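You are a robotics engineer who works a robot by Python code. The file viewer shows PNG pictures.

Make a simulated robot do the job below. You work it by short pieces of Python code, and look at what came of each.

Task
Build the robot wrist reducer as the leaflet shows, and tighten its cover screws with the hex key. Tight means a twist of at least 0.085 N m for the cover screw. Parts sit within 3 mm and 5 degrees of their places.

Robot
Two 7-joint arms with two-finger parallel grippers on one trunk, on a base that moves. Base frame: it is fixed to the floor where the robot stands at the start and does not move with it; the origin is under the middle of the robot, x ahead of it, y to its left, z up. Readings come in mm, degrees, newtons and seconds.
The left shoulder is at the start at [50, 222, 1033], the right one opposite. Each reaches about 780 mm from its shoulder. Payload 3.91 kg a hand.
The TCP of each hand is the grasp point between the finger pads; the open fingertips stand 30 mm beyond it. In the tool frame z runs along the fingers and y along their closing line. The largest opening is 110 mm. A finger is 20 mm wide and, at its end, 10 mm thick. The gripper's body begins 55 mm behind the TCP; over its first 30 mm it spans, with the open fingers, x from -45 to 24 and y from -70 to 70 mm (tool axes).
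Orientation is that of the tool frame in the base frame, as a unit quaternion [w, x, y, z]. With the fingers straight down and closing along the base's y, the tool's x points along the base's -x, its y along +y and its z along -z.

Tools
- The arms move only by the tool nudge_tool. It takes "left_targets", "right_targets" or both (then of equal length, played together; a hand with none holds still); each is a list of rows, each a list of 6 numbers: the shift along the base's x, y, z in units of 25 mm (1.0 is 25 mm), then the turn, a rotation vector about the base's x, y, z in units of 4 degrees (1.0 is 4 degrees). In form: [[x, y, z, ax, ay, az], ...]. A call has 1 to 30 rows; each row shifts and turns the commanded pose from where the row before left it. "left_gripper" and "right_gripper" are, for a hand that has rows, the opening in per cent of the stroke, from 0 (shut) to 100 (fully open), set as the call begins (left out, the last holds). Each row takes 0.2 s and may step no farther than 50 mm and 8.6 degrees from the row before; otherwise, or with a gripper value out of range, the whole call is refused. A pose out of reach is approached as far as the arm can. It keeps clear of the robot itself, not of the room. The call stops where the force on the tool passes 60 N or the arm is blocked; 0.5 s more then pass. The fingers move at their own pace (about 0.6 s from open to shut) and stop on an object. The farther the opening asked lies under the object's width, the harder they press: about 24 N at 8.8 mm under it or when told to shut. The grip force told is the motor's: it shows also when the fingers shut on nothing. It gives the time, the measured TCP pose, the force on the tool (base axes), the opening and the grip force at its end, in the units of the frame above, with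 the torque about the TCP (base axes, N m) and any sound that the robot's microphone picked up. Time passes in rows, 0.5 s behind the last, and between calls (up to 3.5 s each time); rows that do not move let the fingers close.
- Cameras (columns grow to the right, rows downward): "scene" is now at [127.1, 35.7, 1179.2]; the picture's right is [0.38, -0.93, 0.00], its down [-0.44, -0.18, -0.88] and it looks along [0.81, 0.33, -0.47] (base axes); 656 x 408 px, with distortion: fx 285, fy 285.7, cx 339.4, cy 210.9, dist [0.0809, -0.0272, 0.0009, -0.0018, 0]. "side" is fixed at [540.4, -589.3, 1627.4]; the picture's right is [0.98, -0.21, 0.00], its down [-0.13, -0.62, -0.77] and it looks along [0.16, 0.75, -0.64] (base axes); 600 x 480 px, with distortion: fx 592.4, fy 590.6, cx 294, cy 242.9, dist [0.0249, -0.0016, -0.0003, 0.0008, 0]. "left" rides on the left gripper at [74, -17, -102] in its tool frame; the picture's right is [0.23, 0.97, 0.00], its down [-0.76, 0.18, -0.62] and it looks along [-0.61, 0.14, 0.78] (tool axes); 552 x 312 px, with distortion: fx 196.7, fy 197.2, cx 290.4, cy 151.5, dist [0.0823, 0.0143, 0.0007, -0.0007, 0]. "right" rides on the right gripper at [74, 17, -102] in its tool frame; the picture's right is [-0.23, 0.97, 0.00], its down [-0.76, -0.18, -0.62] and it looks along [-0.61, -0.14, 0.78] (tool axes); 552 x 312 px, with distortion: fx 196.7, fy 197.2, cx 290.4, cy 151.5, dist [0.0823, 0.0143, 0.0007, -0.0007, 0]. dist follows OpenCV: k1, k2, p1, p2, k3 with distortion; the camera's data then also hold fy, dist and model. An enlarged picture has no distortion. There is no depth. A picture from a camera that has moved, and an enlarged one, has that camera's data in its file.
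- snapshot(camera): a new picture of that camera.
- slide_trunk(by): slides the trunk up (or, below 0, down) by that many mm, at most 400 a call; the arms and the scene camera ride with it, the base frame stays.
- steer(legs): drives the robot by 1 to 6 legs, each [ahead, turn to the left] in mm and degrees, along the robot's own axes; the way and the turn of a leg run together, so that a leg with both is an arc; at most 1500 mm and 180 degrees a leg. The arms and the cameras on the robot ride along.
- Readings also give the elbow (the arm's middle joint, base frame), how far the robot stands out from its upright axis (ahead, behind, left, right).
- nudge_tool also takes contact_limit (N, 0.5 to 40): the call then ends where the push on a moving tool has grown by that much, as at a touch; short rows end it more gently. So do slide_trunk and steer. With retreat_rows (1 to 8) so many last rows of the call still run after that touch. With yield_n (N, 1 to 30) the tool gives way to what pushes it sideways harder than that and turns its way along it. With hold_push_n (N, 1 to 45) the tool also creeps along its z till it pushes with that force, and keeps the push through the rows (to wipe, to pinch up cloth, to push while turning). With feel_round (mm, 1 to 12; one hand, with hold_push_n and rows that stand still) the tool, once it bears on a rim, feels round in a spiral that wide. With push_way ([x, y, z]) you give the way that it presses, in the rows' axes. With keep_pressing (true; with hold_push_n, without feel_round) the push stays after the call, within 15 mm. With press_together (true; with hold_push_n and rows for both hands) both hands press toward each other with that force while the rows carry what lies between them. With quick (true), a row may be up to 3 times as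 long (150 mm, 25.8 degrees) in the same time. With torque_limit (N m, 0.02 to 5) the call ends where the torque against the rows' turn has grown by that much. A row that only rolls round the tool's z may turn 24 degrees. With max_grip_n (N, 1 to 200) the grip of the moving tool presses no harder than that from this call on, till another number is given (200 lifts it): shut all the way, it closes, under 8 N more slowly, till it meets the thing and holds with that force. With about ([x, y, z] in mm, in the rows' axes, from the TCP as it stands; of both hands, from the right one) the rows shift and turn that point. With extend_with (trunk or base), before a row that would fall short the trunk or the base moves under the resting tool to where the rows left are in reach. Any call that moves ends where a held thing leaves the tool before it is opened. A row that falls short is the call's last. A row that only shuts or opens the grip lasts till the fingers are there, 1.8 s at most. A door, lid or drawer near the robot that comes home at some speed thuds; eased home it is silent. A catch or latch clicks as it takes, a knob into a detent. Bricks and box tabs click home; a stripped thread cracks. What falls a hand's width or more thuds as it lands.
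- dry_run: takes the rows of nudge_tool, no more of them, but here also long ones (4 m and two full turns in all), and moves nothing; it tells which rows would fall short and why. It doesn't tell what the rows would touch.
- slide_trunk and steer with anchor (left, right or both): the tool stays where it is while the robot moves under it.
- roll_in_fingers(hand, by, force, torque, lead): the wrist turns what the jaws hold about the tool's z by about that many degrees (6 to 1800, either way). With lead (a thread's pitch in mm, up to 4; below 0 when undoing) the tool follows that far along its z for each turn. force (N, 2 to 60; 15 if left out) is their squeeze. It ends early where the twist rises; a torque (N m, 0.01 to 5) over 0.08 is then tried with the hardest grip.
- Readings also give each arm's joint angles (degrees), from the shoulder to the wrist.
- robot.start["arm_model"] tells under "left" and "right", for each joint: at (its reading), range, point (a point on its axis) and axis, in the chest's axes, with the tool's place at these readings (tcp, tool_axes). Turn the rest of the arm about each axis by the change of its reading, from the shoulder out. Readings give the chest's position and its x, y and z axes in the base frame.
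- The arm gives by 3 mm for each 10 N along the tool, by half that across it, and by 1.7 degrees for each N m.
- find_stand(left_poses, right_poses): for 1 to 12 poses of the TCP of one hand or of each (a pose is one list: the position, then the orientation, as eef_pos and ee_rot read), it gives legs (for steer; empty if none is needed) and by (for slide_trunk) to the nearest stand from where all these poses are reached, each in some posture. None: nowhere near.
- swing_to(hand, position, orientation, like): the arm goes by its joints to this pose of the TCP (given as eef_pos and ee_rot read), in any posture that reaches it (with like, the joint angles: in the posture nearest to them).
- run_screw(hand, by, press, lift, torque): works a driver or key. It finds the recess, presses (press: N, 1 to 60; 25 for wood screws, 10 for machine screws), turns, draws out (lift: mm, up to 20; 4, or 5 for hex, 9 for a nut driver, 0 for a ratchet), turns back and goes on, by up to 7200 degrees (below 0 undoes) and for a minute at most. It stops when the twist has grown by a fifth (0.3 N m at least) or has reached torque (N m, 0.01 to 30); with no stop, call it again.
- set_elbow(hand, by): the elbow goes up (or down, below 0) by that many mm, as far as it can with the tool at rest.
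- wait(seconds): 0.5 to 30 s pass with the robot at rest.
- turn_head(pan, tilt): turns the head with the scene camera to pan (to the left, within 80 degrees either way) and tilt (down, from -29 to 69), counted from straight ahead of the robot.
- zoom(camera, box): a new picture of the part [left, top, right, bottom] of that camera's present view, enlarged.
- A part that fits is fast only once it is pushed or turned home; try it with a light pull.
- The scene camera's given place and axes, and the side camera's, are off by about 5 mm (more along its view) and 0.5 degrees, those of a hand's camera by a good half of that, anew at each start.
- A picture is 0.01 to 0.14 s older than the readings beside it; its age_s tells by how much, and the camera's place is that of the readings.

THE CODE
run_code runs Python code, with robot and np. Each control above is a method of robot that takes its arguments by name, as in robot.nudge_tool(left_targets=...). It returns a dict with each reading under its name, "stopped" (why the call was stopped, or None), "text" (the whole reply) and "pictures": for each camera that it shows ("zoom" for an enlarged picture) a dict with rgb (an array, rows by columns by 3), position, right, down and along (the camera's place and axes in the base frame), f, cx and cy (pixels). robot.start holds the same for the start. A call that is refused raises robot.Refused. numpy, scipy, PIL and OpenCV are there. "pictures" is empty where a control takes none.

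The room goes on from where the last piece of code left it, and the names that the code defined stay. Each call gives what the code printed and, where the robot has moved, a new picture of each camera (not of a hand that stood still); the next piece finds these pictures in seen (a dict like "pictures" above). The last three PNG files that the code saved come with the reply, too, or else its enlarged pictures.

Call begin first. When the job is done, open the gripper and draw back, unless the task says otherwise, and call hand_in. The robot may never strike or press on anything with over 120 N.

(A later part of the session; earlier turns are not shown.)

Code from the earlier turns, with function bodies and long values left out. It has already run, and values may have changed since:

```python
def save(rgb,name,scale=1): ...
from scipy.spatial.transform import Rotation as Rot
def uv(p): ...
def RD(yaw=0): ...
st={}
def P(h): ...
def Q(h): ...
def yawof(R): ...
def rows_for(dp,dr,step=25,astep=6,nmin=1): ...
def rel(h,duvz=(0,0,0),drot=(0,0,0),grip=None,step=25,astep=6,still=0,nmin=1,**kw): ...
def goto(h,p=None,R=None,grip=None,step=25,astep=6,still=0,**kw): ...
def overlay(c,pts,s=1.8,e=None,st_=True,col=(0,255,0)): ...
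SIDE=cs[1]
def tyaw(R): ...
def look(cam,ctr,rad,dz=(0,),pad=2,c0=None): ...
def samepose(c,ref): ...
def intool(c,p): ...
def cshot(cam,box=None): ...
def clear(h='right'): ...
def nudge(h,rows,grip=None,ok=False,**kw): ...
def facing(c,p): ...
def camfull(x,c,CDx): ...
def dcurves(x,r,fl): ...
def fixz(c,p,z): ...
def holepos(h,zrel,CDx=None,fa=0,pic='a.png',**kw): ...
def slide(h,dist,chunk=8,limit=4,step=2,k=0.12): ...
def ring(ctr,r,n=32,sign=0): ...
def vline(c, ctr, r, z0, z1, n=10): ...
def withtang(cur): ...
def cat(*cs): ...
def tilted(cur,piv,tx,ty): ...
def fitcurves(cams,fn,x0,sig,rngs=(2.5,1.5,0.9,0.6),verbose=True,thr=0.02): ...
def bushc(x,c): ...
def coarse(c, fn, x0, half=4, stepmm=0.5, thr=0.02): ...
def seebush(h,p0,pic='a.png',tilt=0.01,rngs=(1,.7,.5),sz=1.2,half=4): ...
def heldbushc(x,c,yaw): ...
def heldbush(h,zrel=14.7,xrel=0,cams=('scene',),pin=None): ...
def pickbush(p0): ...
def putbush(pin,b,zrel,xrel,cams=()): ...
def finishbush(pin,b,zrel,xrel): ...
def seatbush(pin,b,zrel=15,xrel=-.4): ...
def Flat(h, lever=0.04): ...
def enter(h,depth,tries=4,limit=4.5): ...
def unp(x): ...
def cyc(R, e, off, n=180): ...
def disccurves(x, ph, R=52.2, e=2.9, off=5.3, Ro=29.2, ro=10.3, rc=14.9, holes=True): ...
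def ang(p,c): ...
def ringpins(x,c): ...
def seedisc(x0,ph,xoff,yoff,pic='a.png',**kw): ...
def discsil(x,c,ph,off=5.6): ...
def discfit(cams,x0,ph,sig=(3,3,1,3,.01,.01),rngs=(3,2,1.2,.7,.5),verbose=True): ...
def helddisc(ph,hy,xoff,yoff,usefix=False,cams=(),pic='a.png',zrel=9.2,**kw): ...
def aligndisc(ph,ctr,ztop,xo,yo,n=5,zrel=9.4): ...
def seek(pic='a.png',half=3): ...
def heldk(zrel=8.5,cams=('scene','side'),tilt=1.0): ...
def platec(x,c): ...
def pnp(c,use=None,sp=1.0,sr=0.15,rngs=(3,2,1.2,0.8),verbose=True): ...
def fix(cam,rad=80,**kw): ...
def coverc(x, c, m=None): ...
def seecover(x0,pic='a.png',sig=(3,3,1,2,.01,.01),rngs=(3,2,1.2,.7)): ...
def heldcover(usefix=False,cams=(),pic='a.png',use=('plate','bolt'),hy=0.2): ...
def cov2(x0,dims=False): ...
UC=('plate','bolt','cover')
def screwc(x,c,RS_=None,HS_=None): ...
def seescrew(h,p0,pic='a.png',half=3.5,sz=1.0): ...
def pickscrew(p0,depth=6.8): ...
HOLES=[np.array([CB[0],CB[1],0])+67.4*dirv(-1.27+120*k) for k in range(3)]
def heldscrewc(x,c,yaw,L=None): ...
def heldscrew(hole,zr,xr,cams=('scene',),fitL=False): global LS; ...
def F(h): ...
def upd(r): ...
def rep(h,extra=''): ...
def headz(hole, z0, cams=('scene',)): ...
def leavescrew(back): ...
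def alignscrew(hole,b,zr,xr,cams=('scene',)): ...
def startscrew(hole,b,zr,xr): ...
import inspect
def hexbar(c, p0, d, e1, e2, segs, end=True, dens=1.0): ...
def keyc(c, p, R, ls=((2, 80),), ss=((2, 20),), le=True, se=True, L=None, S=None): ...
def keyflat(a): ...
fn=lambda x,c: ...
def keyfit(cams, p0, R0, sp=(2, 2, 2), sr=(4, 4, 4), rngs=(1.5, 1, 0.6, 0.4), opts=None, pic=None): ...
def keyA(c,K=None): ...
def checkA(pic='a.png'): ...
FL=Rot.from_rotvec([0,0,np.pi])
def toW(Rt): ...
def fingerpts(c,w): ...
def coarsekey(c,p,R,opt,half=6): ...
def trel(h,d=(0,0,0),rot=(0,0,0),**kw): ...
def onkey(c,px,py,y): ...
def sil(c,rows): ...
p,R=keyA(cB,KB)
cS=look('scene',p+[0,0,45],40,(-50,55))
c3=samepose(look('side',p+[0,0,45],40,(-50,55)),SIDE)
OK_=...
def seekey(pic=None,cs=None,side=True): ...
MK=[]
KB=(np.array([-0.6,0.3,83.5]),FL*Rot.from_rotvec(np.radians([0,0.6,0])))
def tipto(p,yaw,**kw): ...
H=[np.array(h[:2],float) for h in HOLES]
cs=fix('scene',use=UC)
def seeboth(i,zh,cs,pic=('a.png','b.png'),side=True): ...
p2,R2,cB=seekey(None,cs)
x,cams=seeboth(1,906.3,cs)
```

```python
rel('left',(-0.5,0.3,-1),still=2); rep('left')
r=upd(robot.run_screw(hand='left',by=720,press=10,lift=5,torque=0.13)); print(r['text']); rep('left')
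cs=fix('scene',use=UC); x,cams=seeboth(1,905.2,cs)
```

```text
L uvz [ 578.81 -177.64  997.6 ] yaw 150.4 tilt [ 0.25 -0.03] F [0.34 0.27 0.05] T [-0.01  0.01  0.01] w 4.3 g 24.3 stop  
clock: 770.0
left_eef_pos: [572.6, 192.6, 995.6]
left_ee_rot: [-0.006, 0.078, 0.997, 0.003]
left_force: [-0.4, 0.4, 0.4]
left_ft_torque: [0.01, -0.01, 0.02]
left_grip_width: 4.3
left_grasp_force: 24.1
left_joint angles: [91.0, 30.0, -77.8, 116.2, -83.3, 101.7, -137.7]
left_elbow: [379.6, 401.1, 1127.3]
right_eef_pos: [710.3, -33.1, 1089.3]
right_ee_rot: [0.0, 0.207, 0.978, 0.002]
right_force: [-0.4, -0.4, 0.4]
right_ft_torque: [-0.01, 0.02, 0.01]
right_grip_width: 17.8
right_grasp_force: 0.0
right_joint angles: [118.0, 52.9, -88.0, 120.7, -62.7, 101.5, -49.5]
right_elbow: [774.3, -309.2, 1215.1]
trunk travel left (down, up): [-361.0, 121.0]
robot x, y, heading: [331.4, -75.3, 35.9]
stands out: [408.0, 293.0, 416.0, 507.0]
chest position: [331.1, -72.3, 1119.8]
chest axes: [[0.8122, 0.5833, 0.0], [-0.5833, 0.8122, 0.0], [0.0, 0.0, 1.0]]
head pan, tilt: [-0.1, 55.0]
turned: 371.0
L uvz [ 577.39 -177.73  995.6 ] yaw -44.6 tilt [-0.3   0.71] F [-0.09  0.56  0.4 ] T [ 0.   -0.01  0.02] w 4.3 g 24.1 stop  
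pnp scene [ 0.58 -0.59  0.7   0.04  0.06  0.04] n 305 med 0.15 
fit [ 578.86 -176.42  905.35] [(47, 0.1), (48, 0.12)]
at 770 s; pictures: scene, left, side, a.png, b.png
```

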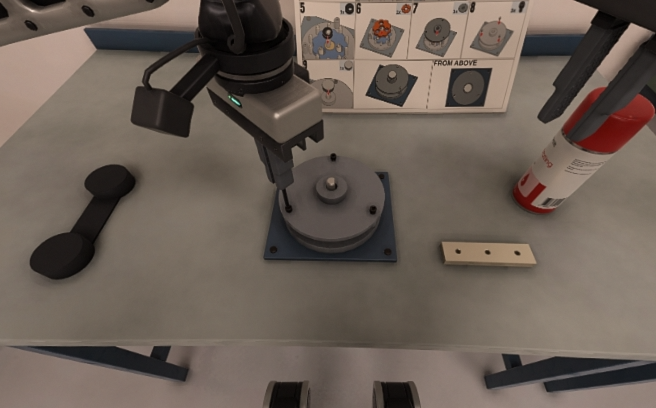

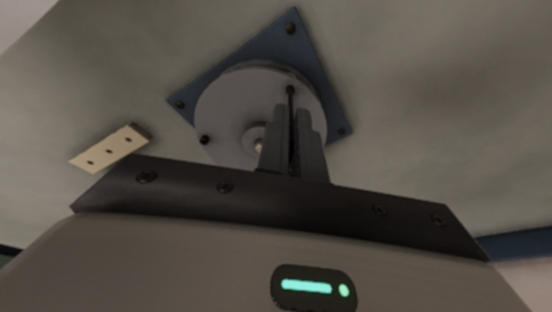

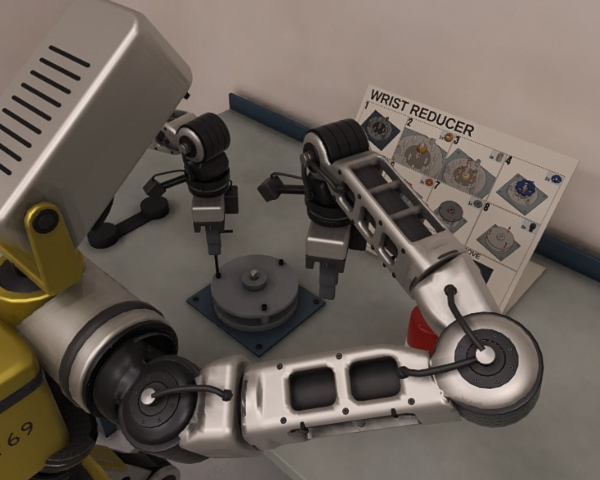

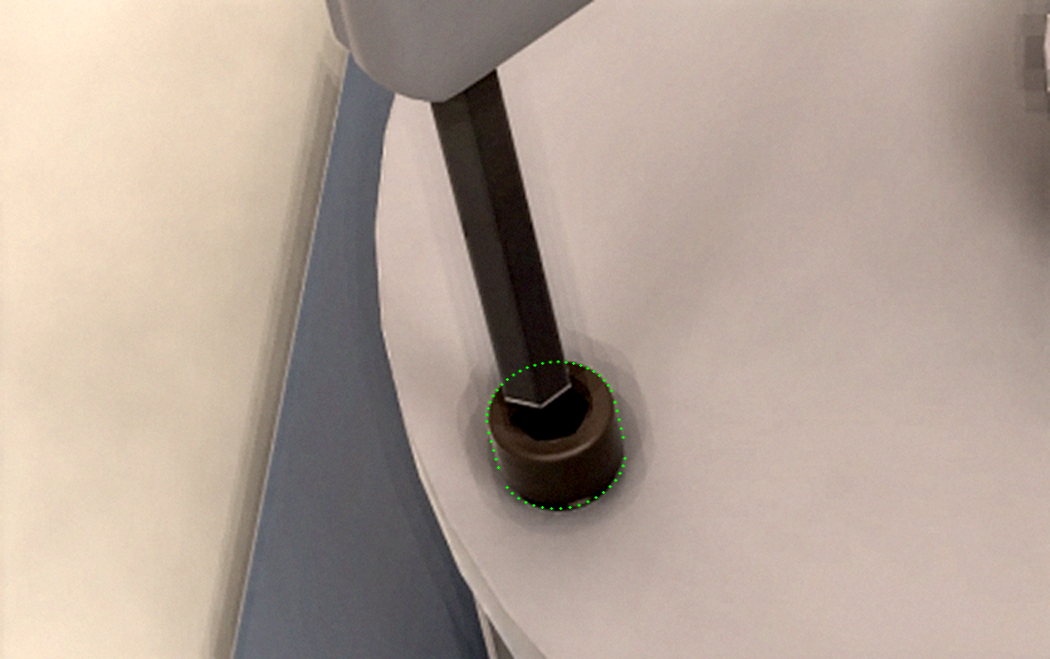

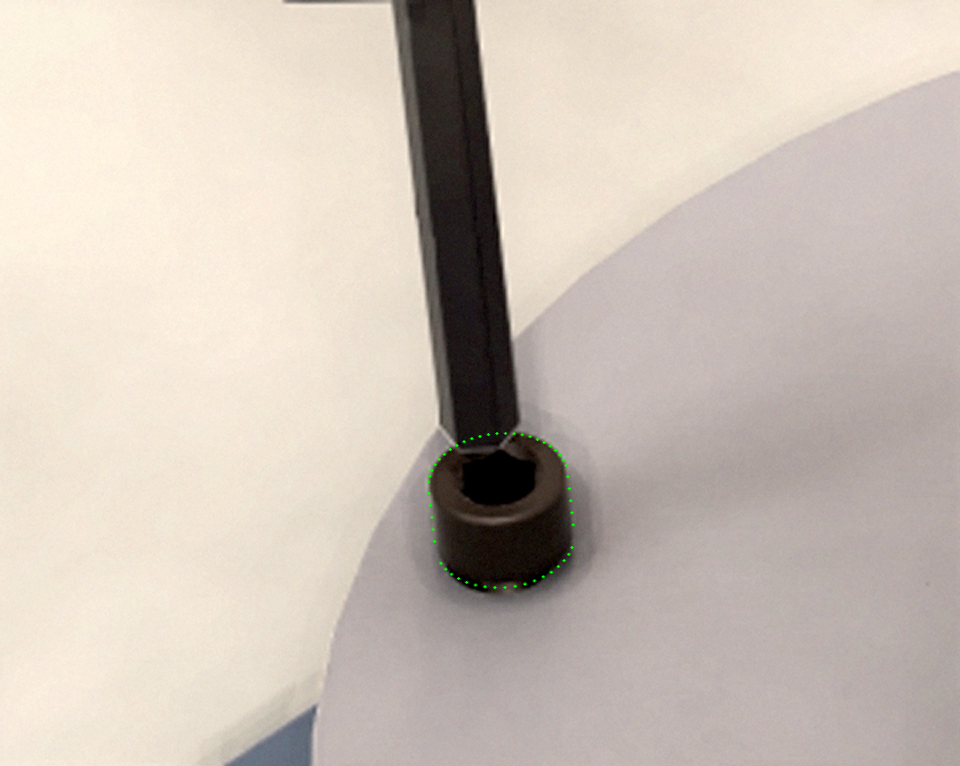

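```python
def keyinhand(pic=None):
    c=cshot('left',[255,70,325,130]); p,R=keyA(c,KB)
    p2,R2=keyfit([c],p,R,sp=(2,2,.05),sr=(.1,.1,.1),opts=OK_,pic=[pic] if pic else None,rngs=(1.2,.8,.5,.4))
    print('tip in tool',intool(c,p2)); return c
def align(i,zh,yaw=None,gap=5,side=True,tol=0.45):
    h='left'; y=yawof(Q(h)) if yaw is None else yaw
    R=RD(y); dr=np.degrees((R*Q(h).inv()).as_rotvec())
    if np.linalg.norm(dr)>0.3:
        nudge(h,rows_for(np.zeros(3),dr,20,8)+[[0.]*6]*2,about=[float(a) for a in Q(h).apply(KB[0])])
    for k in range(3):
        cs=fix('scene',use=UC,verbose=False) if 'verbose' in inspect.signature(pnp).parameters else fix('scene',use=UC)
        p2,R2,cB=seekey(None,cs,side); x,cams=seeboth(i,zh,cs,side=side); d=x+[0,0,gap]-p2; print('to go',d)
        if np.linalg.norm(d[:2])<tol and abs(d[2])<1.5: break
        rel(h,d,step=4,contact_limit=4,still=2)
    return x
keyinhand('c.png')
x=align(1,905.3)
r=upd(robot.run_screw(hand='left',by=1080,press=10,lift=5,torque=0.13)); print(r['text'][r['text'].find('head pan'):],r['stopped']); rep('left')
cs=fix('scene',use=UC); x,cams=seeboth(1,903.8,cs)
```

```text
fit [-0.6  -0.04  0.   -0.01  0.   -0.  ] [(38, 0.14)]
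tip in tool [-0.    0.34 83.51]
fit [ 0.02 -0.81  0.7   0.12  0.12 -0.  ] [(62, 0.04), (66, 0.05)]
tip [ 578.24 -175.97  911.55] fk [ 577.44 -178.06  914.  ] axis tilt [ 0.19 -0.21] tool tilt [-0.4   0.21] yaw -44.81298193419218
fit [ 578.88 -176.37  905.34] [(48, 0.15), (49, 0.11)]
to go [ 0.64 -0.4  -1.21]
fit [-0.17 -0.5  -0.27  0.06  0.13  0.01] [(62, 0.04), (66, 0.04)]
tip [ 579.28 -177.03  910.46] fk [ 579.37 -179.02  912.52] axis tilt [ 0.22 -0.19] tool tilt [-0.34  0.28] yaw -44.861516754493636
fit [ 578.87 -176.39  905.38] [(48, 0.12), (47, 0.11)]
to go [-0.4   0.64 -0.07]
fit [ 0.14 -0.92  0.82 -0.01 -0.03 -0.01] [(62, 0.03), (66, 0.04)]
tip [ 579.2  -175.9   910.44] fk [ 579.79 -177.98  913.65] axis tilt [ 0.11 -0.22] tool tilt [-0.28  0.19] yaw -44.834187936463465
fit [ 578.88 -176.38  905.34] [(46, 0.12), (47, 0.1)]
to go [-0.32 -0.48 -0.1 ]
head pan, tilt: [-0.1, 55.0]
turned: 629.0
stopped: the twist has grown the twist has grown
L uvz [ 578.16 -178.03  984.4 ] yaw 13.3 tilt [-0.34  0.07] F [-0.07 -0.44  0.9 ] T [-0.02 -0.04  0.01] w 4.3 g 23.9 stop the twist has grown 
pnp scene [ 0.74  0.01  0.52 -0.02  0.07 -0.02] n 310 med 0.14 
fit [ 578.9  -176.4   904.14] [(47, 0.13), (50, 0.13)]
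at 817 s; pictures: scene, left, side, c.png, a.png, b.png
```

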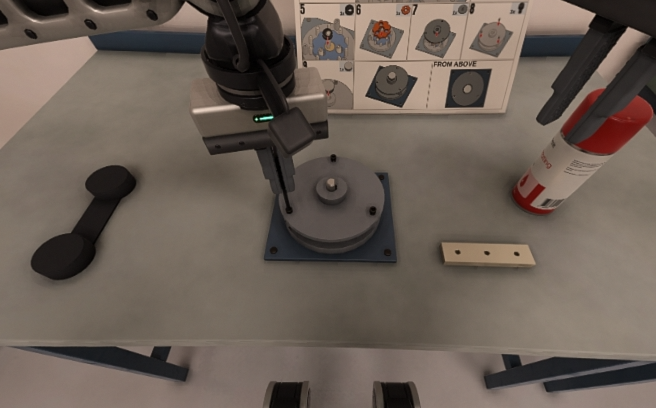

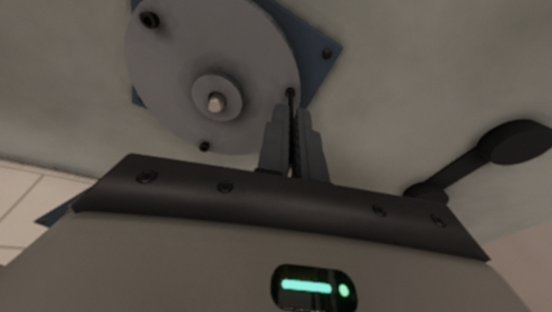

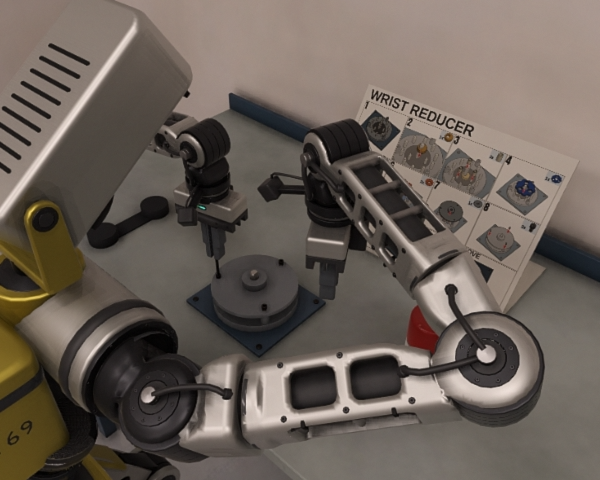

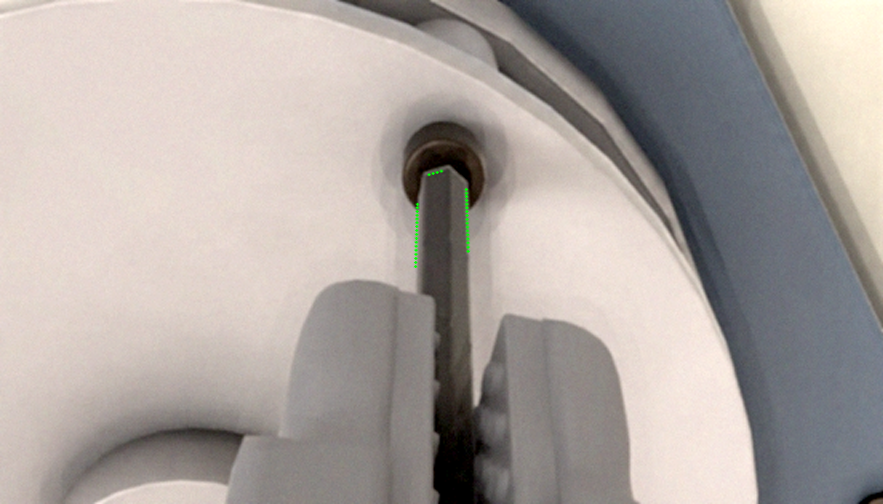

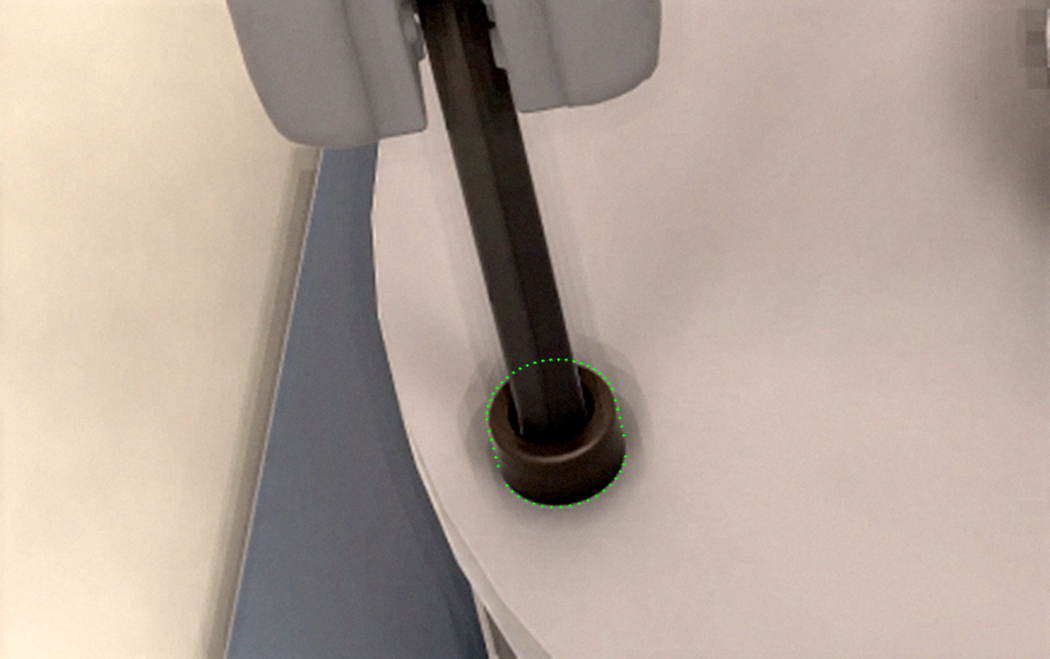

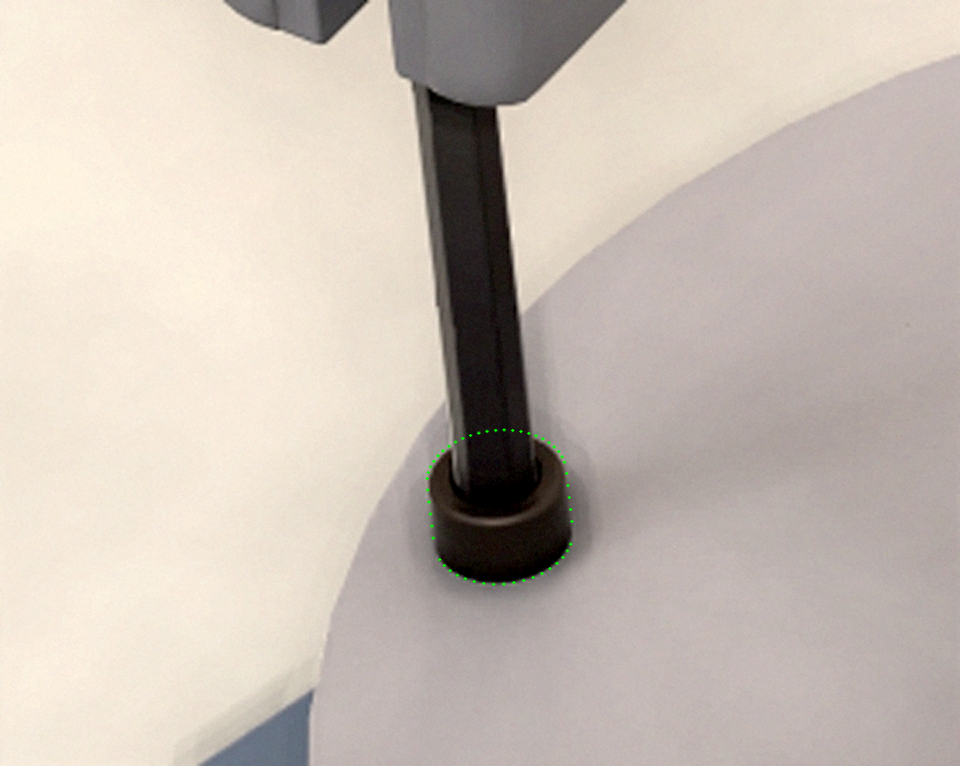

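```python
def TZm(n=4,h='left'):
    t=[];f=[]
    for k in range(n):
        upd(robot.wait(seconds=0.5)); t.append(uv(np.array(st[h+'_ft_torque']))); f.append(F(h))
    return np.mean(t,0),np.mean(f,0)
def twist(target=0.125,maxdeg=30,step=1.5,h='left'):
    done=0
    while done<maxdeg:
        nudge(h,[[0,0,0,0,0,-step/4]]+[[0.]*6],about=[float(a) for a in Q(h).apply(KB[0])]); done+=step
        t,f=TZm(3); print('deg %.1f yaw %.1f'%(done,yawof(Q(h))),'T',t.round(3),'F',f,'w',st[h+'_grip_width'])
        if t[2]>0.06: step=min(step,0.8)
        if t[2]>=target:
            t,f=TZm(6); print('  held',t.round(3))
            if t[2]>=target-0.01: return True
    return False
print(TZm(8))
np.set_printoptions(precision=3,suppress=True)
print(twist(maxdeg=15))
```

```text
(array([-0.01, -0.01, -0.  ]), array([-0.03,  0.09, -0.07]))
deg 1.5 yaw 11.7 T [ 0.008  0.171 -0.013] F [-2.035  0.07  -0.277] w 4.3
deg 3.0 yaw 10.5 T [0.01  0.088 0.013] F [-1.438  0.381  2.803] w 4.3
deg 4.5 yaw 8.8 T [ 0.    0.   -0.02] F [-0.315 -0.09   0.167] w 4.3
deg 6.0 yaw 7.4 T [-0.002  0.014  0.03 ] F [ 0.261  0.043 -0.23 ] w 4.3
deg 7.5 yaw 5.9 T [-0.019  0.002  0.043] F [-0.007  0.157 -0.143] w 4.3
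deg 9.0 yaw 4.2 T [-0.016  0.012  0.047] F [-0.217  0.23  -0.237] w 4.3
deg 10.5 yaw 2.7 T [-0.036  0.133  0.067] F [-2.244 -0.05  -0.2  ] w 4.3
deg 11.3 yaw 2.2 T [-0.032  0.007  0.083] F [-0.305  0.067 -0.077] w 4.3
deg 12.1 yaw 1.4 T [-0.004 -0.005  0.06 ] F [-0.137  0.489  2.497] w 4.3
deg 12.9 yaw 0.3 T [-0.011  0.008  0.073] F [-0.1    0.478  0.133] w 4.3
deg 13.7 yaw -0.2 T [-0.012  0.     0.07 ] F [-0.291  0.    -0.147] w 4.3
deg 14.5 yaw -1.1 T [-0.027  0.003  0.067] F [-0.295  0.241 -0.237] w 4.3
deg 15.3 yaw -1.9 T [-0.01   0.003  0.08 ] F [-0.208  0.19   0.083] w 4.3
False
at 847 s; pictures: scene, left, side
```

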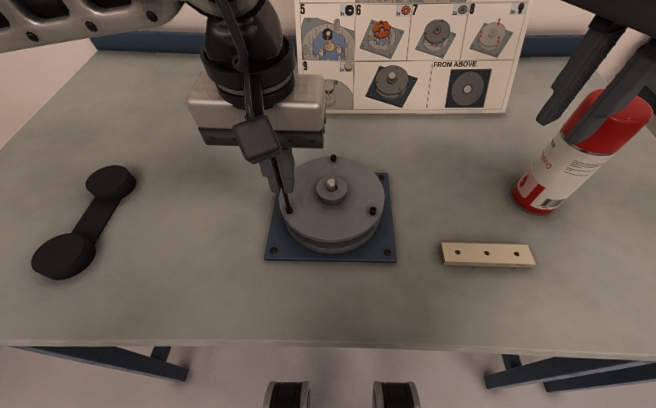

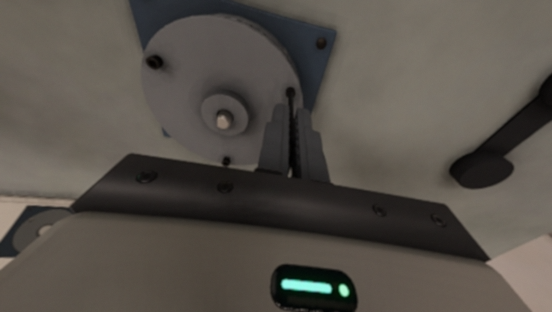

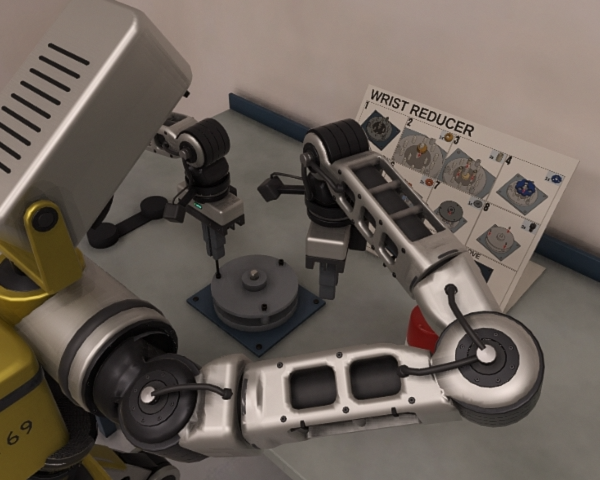

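```python
def twist(target=0.12,maxdeg=30,step=2.5,h='left',n=4):
    done=0; hist=[]
    while done<maxdeg:
        nudge(h,[[0,0,0,0,0,-step/8]]*2+[[0.]*6],about=[float(a) for a in Q(h).apply(KB[0])]); done+=step
        t,f=TZm(n); print('deg %.1f yaw %.1f'%(done,yawof(Q(h))),'T',t.round(3),'F',f.round(1),'w',st[h+'_grip_width'])
        hist.append(t[2])
        if t[2]>=target:
            t,f=TZm(8); print('  held',t.round(3))
            if t[2]>=target-0.008: return True
        if max(hist)>0.07 and t[2]<max(hist)-0.05: print('twist fell'); return False
    return False
print(twist(maxdeg=20))
c=keyinhand('c.png')
cs=fix('scene',use=UC); x,cams=seeboth(1,903.8,cs)
```

```text
deg 2.5 yaw -4.6 T [-0.088 -0.007  0.068] F [-0.1 -0.6 -0. ] w 4.3
deg 5.0 yaw -7.0 T [-0.136 -0.001  0.078] F [-0.  -1.7 -0.1] w 4.3
deg 7.5 yaw -9.5 T [-0.174 -0.011  0.13 ] F [ 0.  -2.1 -0.1] w 4.3
  held [-0.175  0.007  0.086]
deg 10.0 yaw -11.9 T [-0.117 -0.008  0.097] F [-0.2 -0.9 -0.1] w 4.6
deg 12.5 yaw -14.2 T [-0.104 -0.128  0.1  ] F [ 2.  -0.8  0.1] w 4.8
deg 15.0 yaw -16.9 T [-0.13  -0.07   0.132] F [ 0.7 -0.7 -0.2] w 4.6
  held [-0.117 -0.025  0.107]
deg 17.5 yaw -19.4 T [-0.13   0.004  0.14 ] F [-0.2 -0.8 -0.2] w 4.8
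  held [-0.125 -0.001  0.129]
True
fit [-1.512 -0.693  0.     0.003 -0.     0.   ] [(36, 0.09)]
tip in tool [ 0.912  0.993 83.516]
pnp scene [ 0.586 -0.051  0.593 -0.016  0.054 -0.017] n 309 med 0.15 
fit [ 578.938 -176.353  904.118] [(50, 0.11), (48, 0.08)]
at 879 s; pictures: scene, left, side, c.png, a.png, b.png
```

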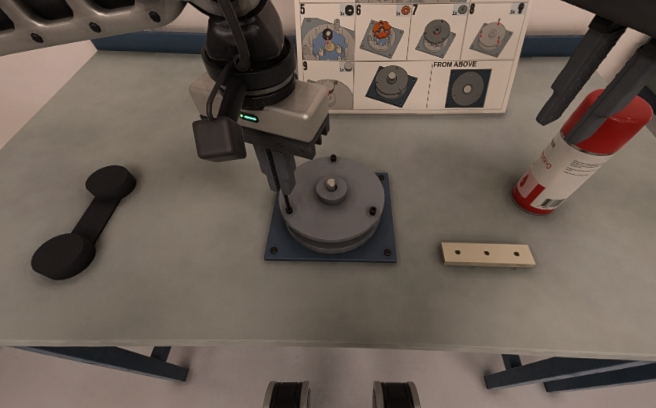

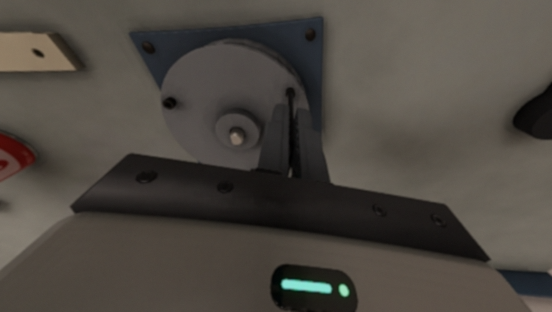

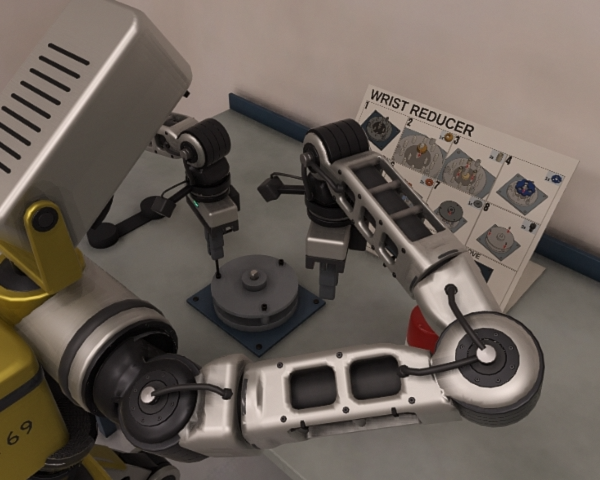

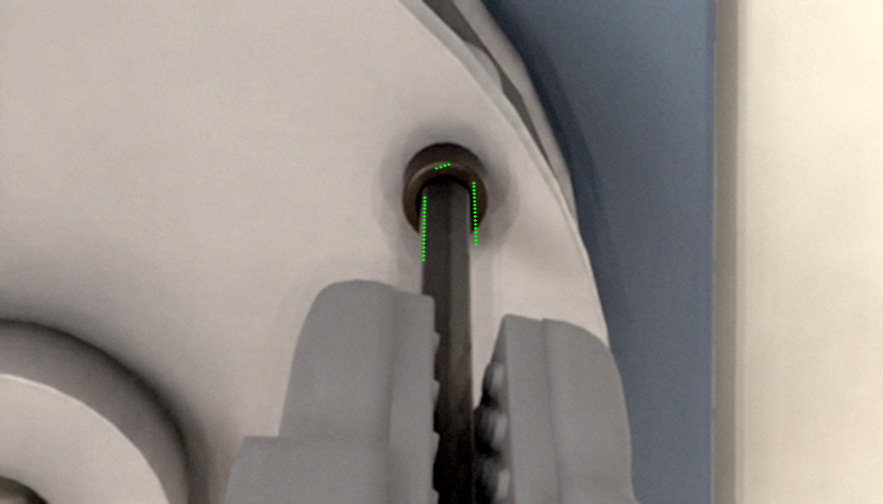

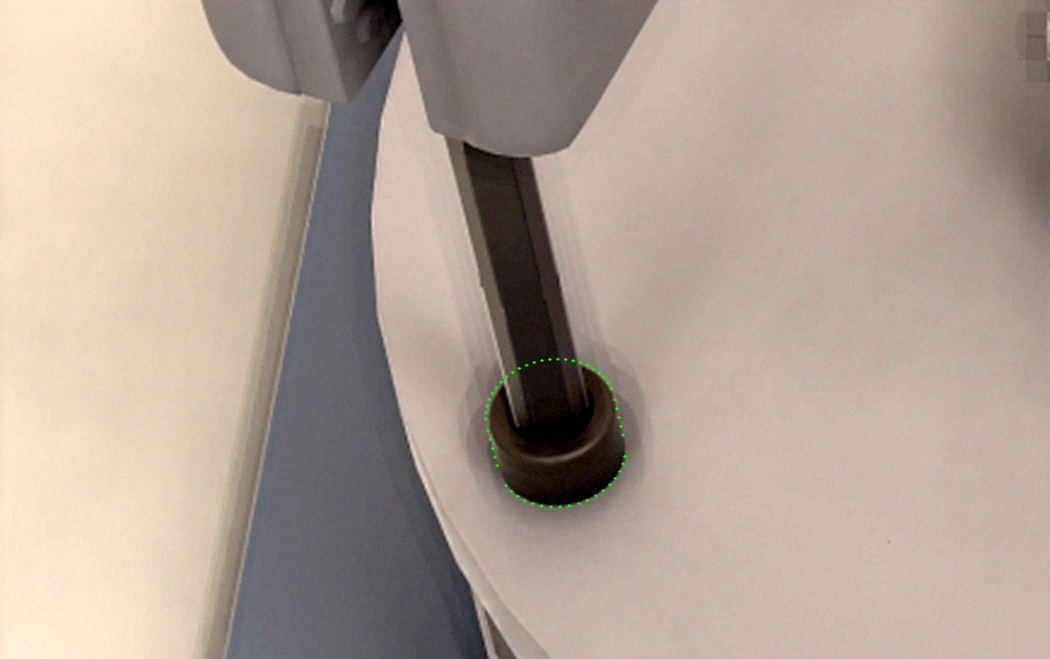

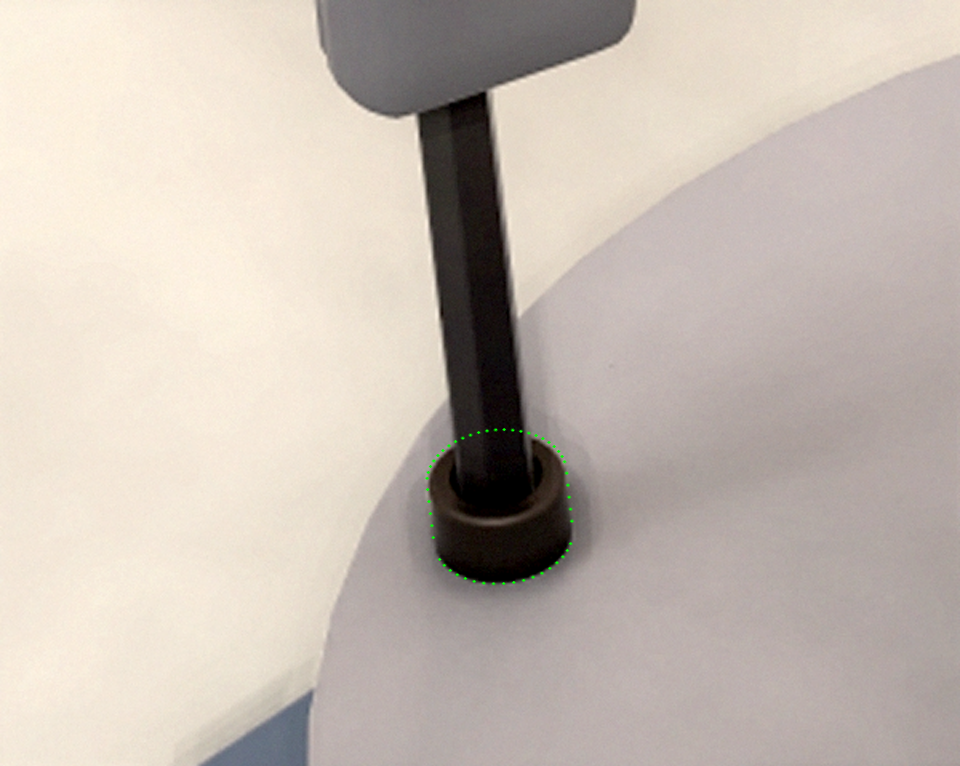

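```python
def untwist(h='left',step=1.5,maxdeg=12):
    done=0
    while done<maxdeg:
        nudge(h,[[0,0,0,0,0,step/4]]+[[0.]*6],about=[float(a) for a in Q(h).apply(KB[0])]); done+=step
        t,f=TZm(4); print('back %.1f yaw %.1f'%(done,yawof(Q(h))),'T',t.round(3),'F',f.round(1),'w',st[h+'_grip_width'])
        if t[2]<0.022: return done
untwist()
rel('left',(0,0,9),step=1.5,contact_limit=8,still=2); rep('left')
c=keyinhand('c.png')
cs=fix('scene',use=UC); x,cams=seeboth(1,903.8,cs); seekey(None,cs);
```

```text
back 1.5 yaw -18.0 T [-0.101  0.039  0.078] F [-0. -1.  0.] w 4.7
back 3.0 yaw -16.7 T [-0.015 -0.004  0.015] F [ 0.1 -0.  -0.1] w 4.7
L uvz [ 578.181 -177.312  992.7  ] yaw -16.7 tilt [-0.155  0.204] F [-0.027 -0.055  0.05 ] T [ 0.023 -0.054  0.01 ] w 4.7 g 23.6 stop  
fit [-0.66  -0.698  0.     0.005 -0.002 -0.002] [(35, 0.1)]
tip in tool [ 0.06   0.998 83.507]
pnp scene [ 0.544  0.024  0.569 -0.019  0.043 -0.02 ] n 307 med 0.13 
fit [ 578.916 -176.39   904.086] [(47, 0.13), (48, 0.12)]
fit [ 0.517 -0.723  0.956  0.17   0.107 -0.064] [(66, 0.09), (62, 0.07)]
tip [ 579.275 -176.367  909.919] fk [ 578.403 -177.442  911.524] axis tilt [0.61  0.237] tool tilt [-0.116  0.278] yaw -16.816788109590238
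at 886 s; pictures: scene, left, side, c.png, a.png, b.png
```

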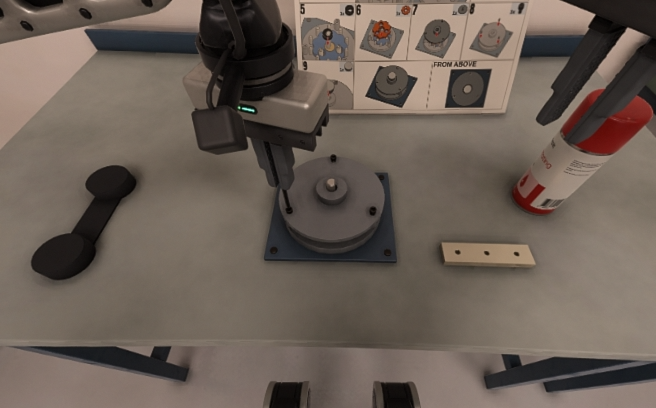

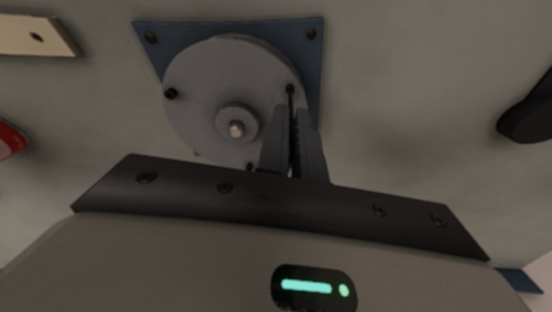

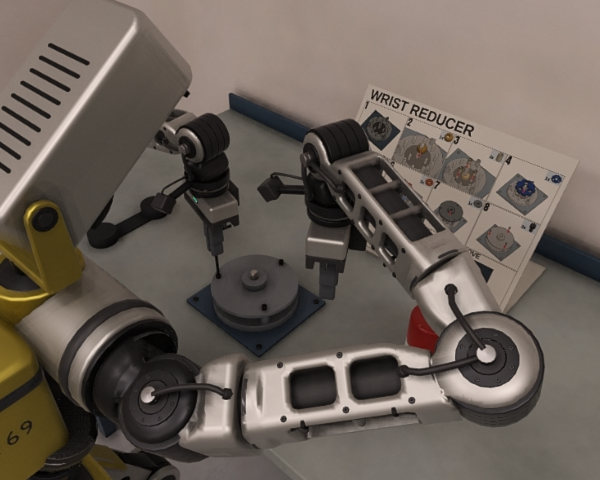

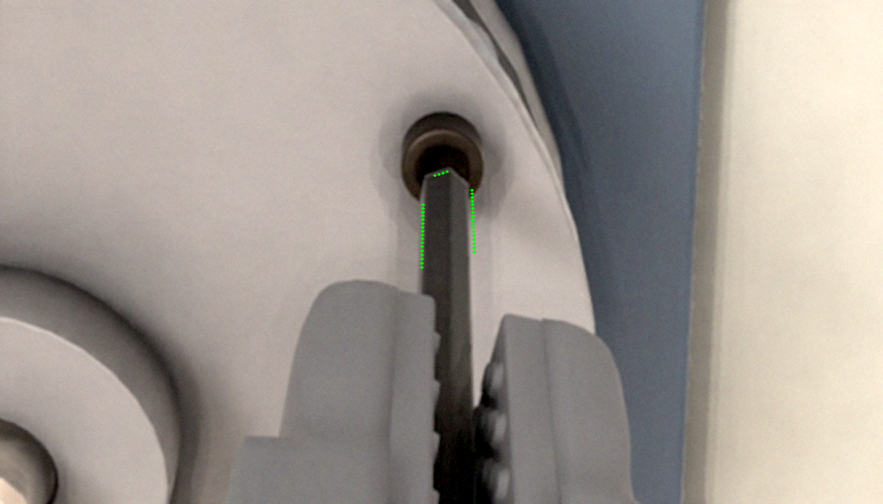

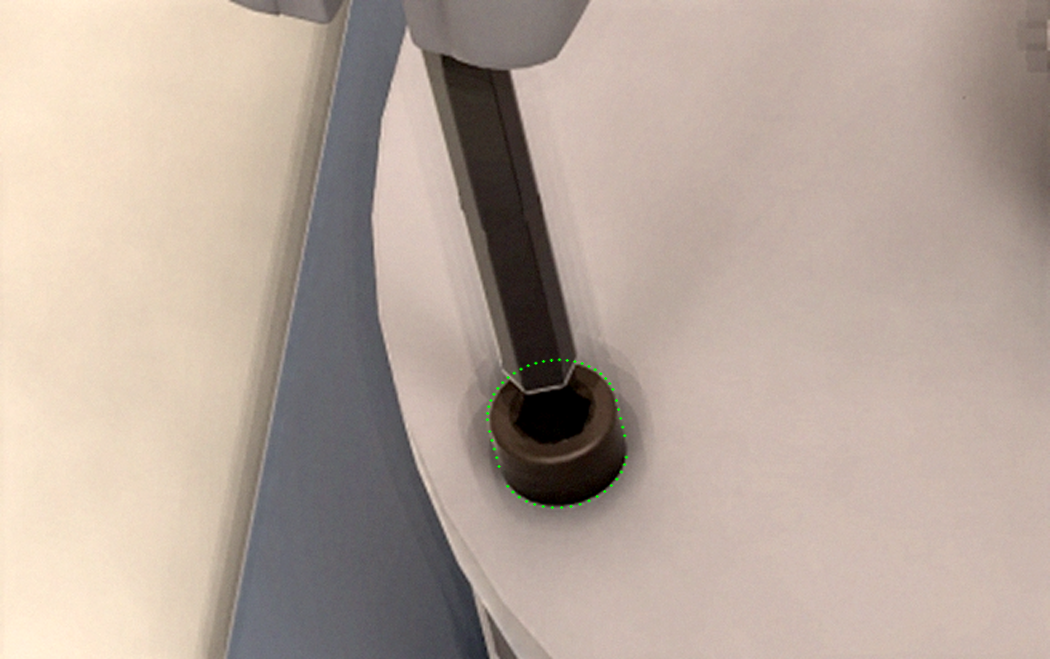

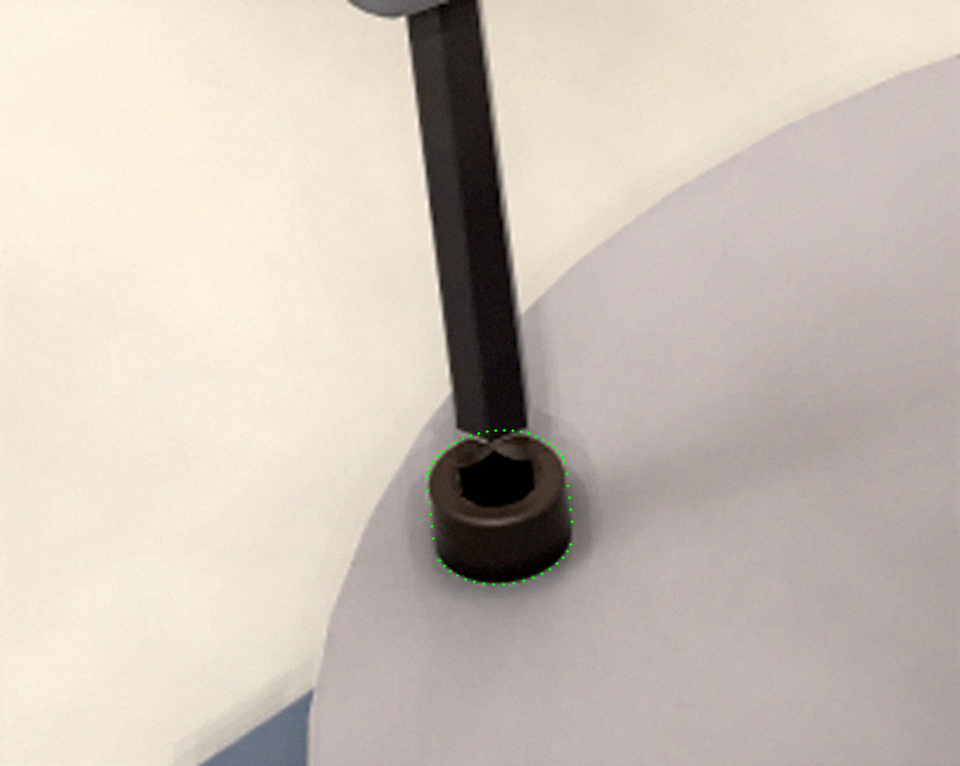

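```python
rel('left',(0,0,25),(0,0,150),astep=15,still=2); rep('left')
def keyroll(pics=('a.png','b.png')):
    cs=fix('scene',use=UC); p2,R2,cB=seekey(None,cs)
    cams=[samepose(look('scene',p2+[0,0,50],36,(-52,52)),cs),samepose(look('side',p2+[0,0,50],36,(-52,52)),SIDE)]
    o={k:dict(ls=((1,28),),ss=((1,14),)) for k in('scene','side')}
    p3,R3=keyfit(cams,p2,R2,sp=(1,1,1),sr=(1,1,10),opts=o,pic=pics,rngs=(3,2,1.2,.8,.5))
    print('key rel tool',np.degrees((FL.inv()*cB['tR'].inv()*R3).as_rotvec()))
    return p3,R3,cB
keyroll();
```

```text
Traceback (most recent call last):
  File "code142", line 1, in <module>
    rel('left',(0,0,25),(0,0,150),astep=15,still=2); rep('left')
    ~~~^^^^^^^^^^^^^^^^^^^^^^^^^^^^^^^^^^^^^^^^^^^^
  File "code13", line 32, in rel
    return nudge(h,rows_for(W(*duvz),W(*drot),step,astep,nmin)+[[0.]*6]*still,grip,**kw)
  File "code37", line 8, in nudge
    r=upd(robot.nudge_tool(**a,**kw))
          ~~~~~~~~~~~~~~~~^^^^^^^^^^
Refused: row 1 steps farther than a row can; nothing moved
at 886 s; pictures: scene, side
```

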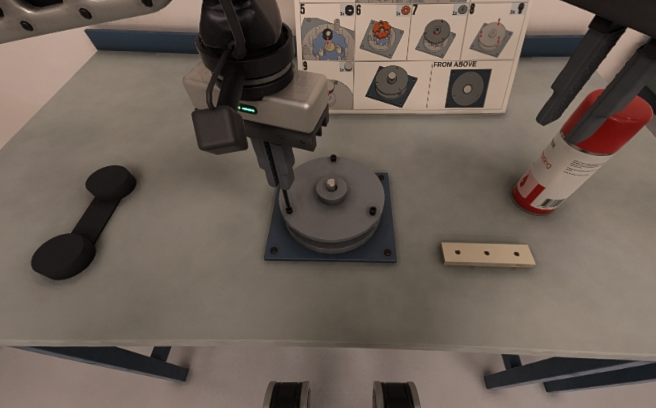

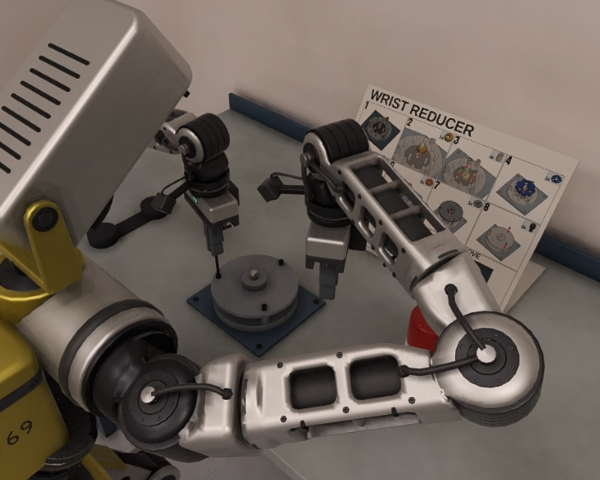

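```python
rel('left',(0,0,25),step=10); rel('left',drot=(0,0,150),astep=8,still=2); rep('left')
def keyroll(pics=('a.png','b.png')):
    cs=fix('scene',use=UC); p2,R2,cB=seekey(None,cs)
    cams=[samepose(look('scene',p2+[0,0,50],36,(-52,52)),cs),samepose(look('side',p2+[0,0,50],36,(-52,52)),SIDE)]
    o={k:dict(ls=((1,28),),ss=((1,14),)) for k in('scene','side')}
    p3,R3=keyfit(cams,p2,R2,sp=(1,1,1),sr=(1,1,10),opts=o,pic=pics,rngs=(3,2,1.2,.8,.5))
    print('key rel tool',np.degrees((FL.inv()*cB['tR'].inv()*R3).as_rotvec()))
    return p3,R3,cB
keyroll();
```

```text
L uvz [ 578.762 -177.36  1018.6  ] yaw 133.2 tilt [ 0.011 -0.162] F [-0.205  0.024 -0.33 ] T [-0.036  0.001 -0.01 ] w 4.7 g 24.2 stop  
pnp scene [ 0.597 -0.018  0.886 -0.021  0.07   0.006] n 325 med 0.14 
fit [ 0.093  0.064  0.567 -0.063  0.148 -0.039] [(62, 0.05), (66, 0.04)]
tip [ 578.416 -176.193  934.294] fk [ 578.149 -176.87   936.33 ] axis tilt [-0.537  0.249] tool tilt [-0.071 -0.34 ] yaw 133.13788541016712
fit [ 0.133  0.015 -0.014 -0.289  0.045  0.272] [(100, 0.11), (92, 0.06)]
key rel tool [-0.35   0.793  0.235]
at 891 s; pictures: scene, left, side, a.png, b.png
```

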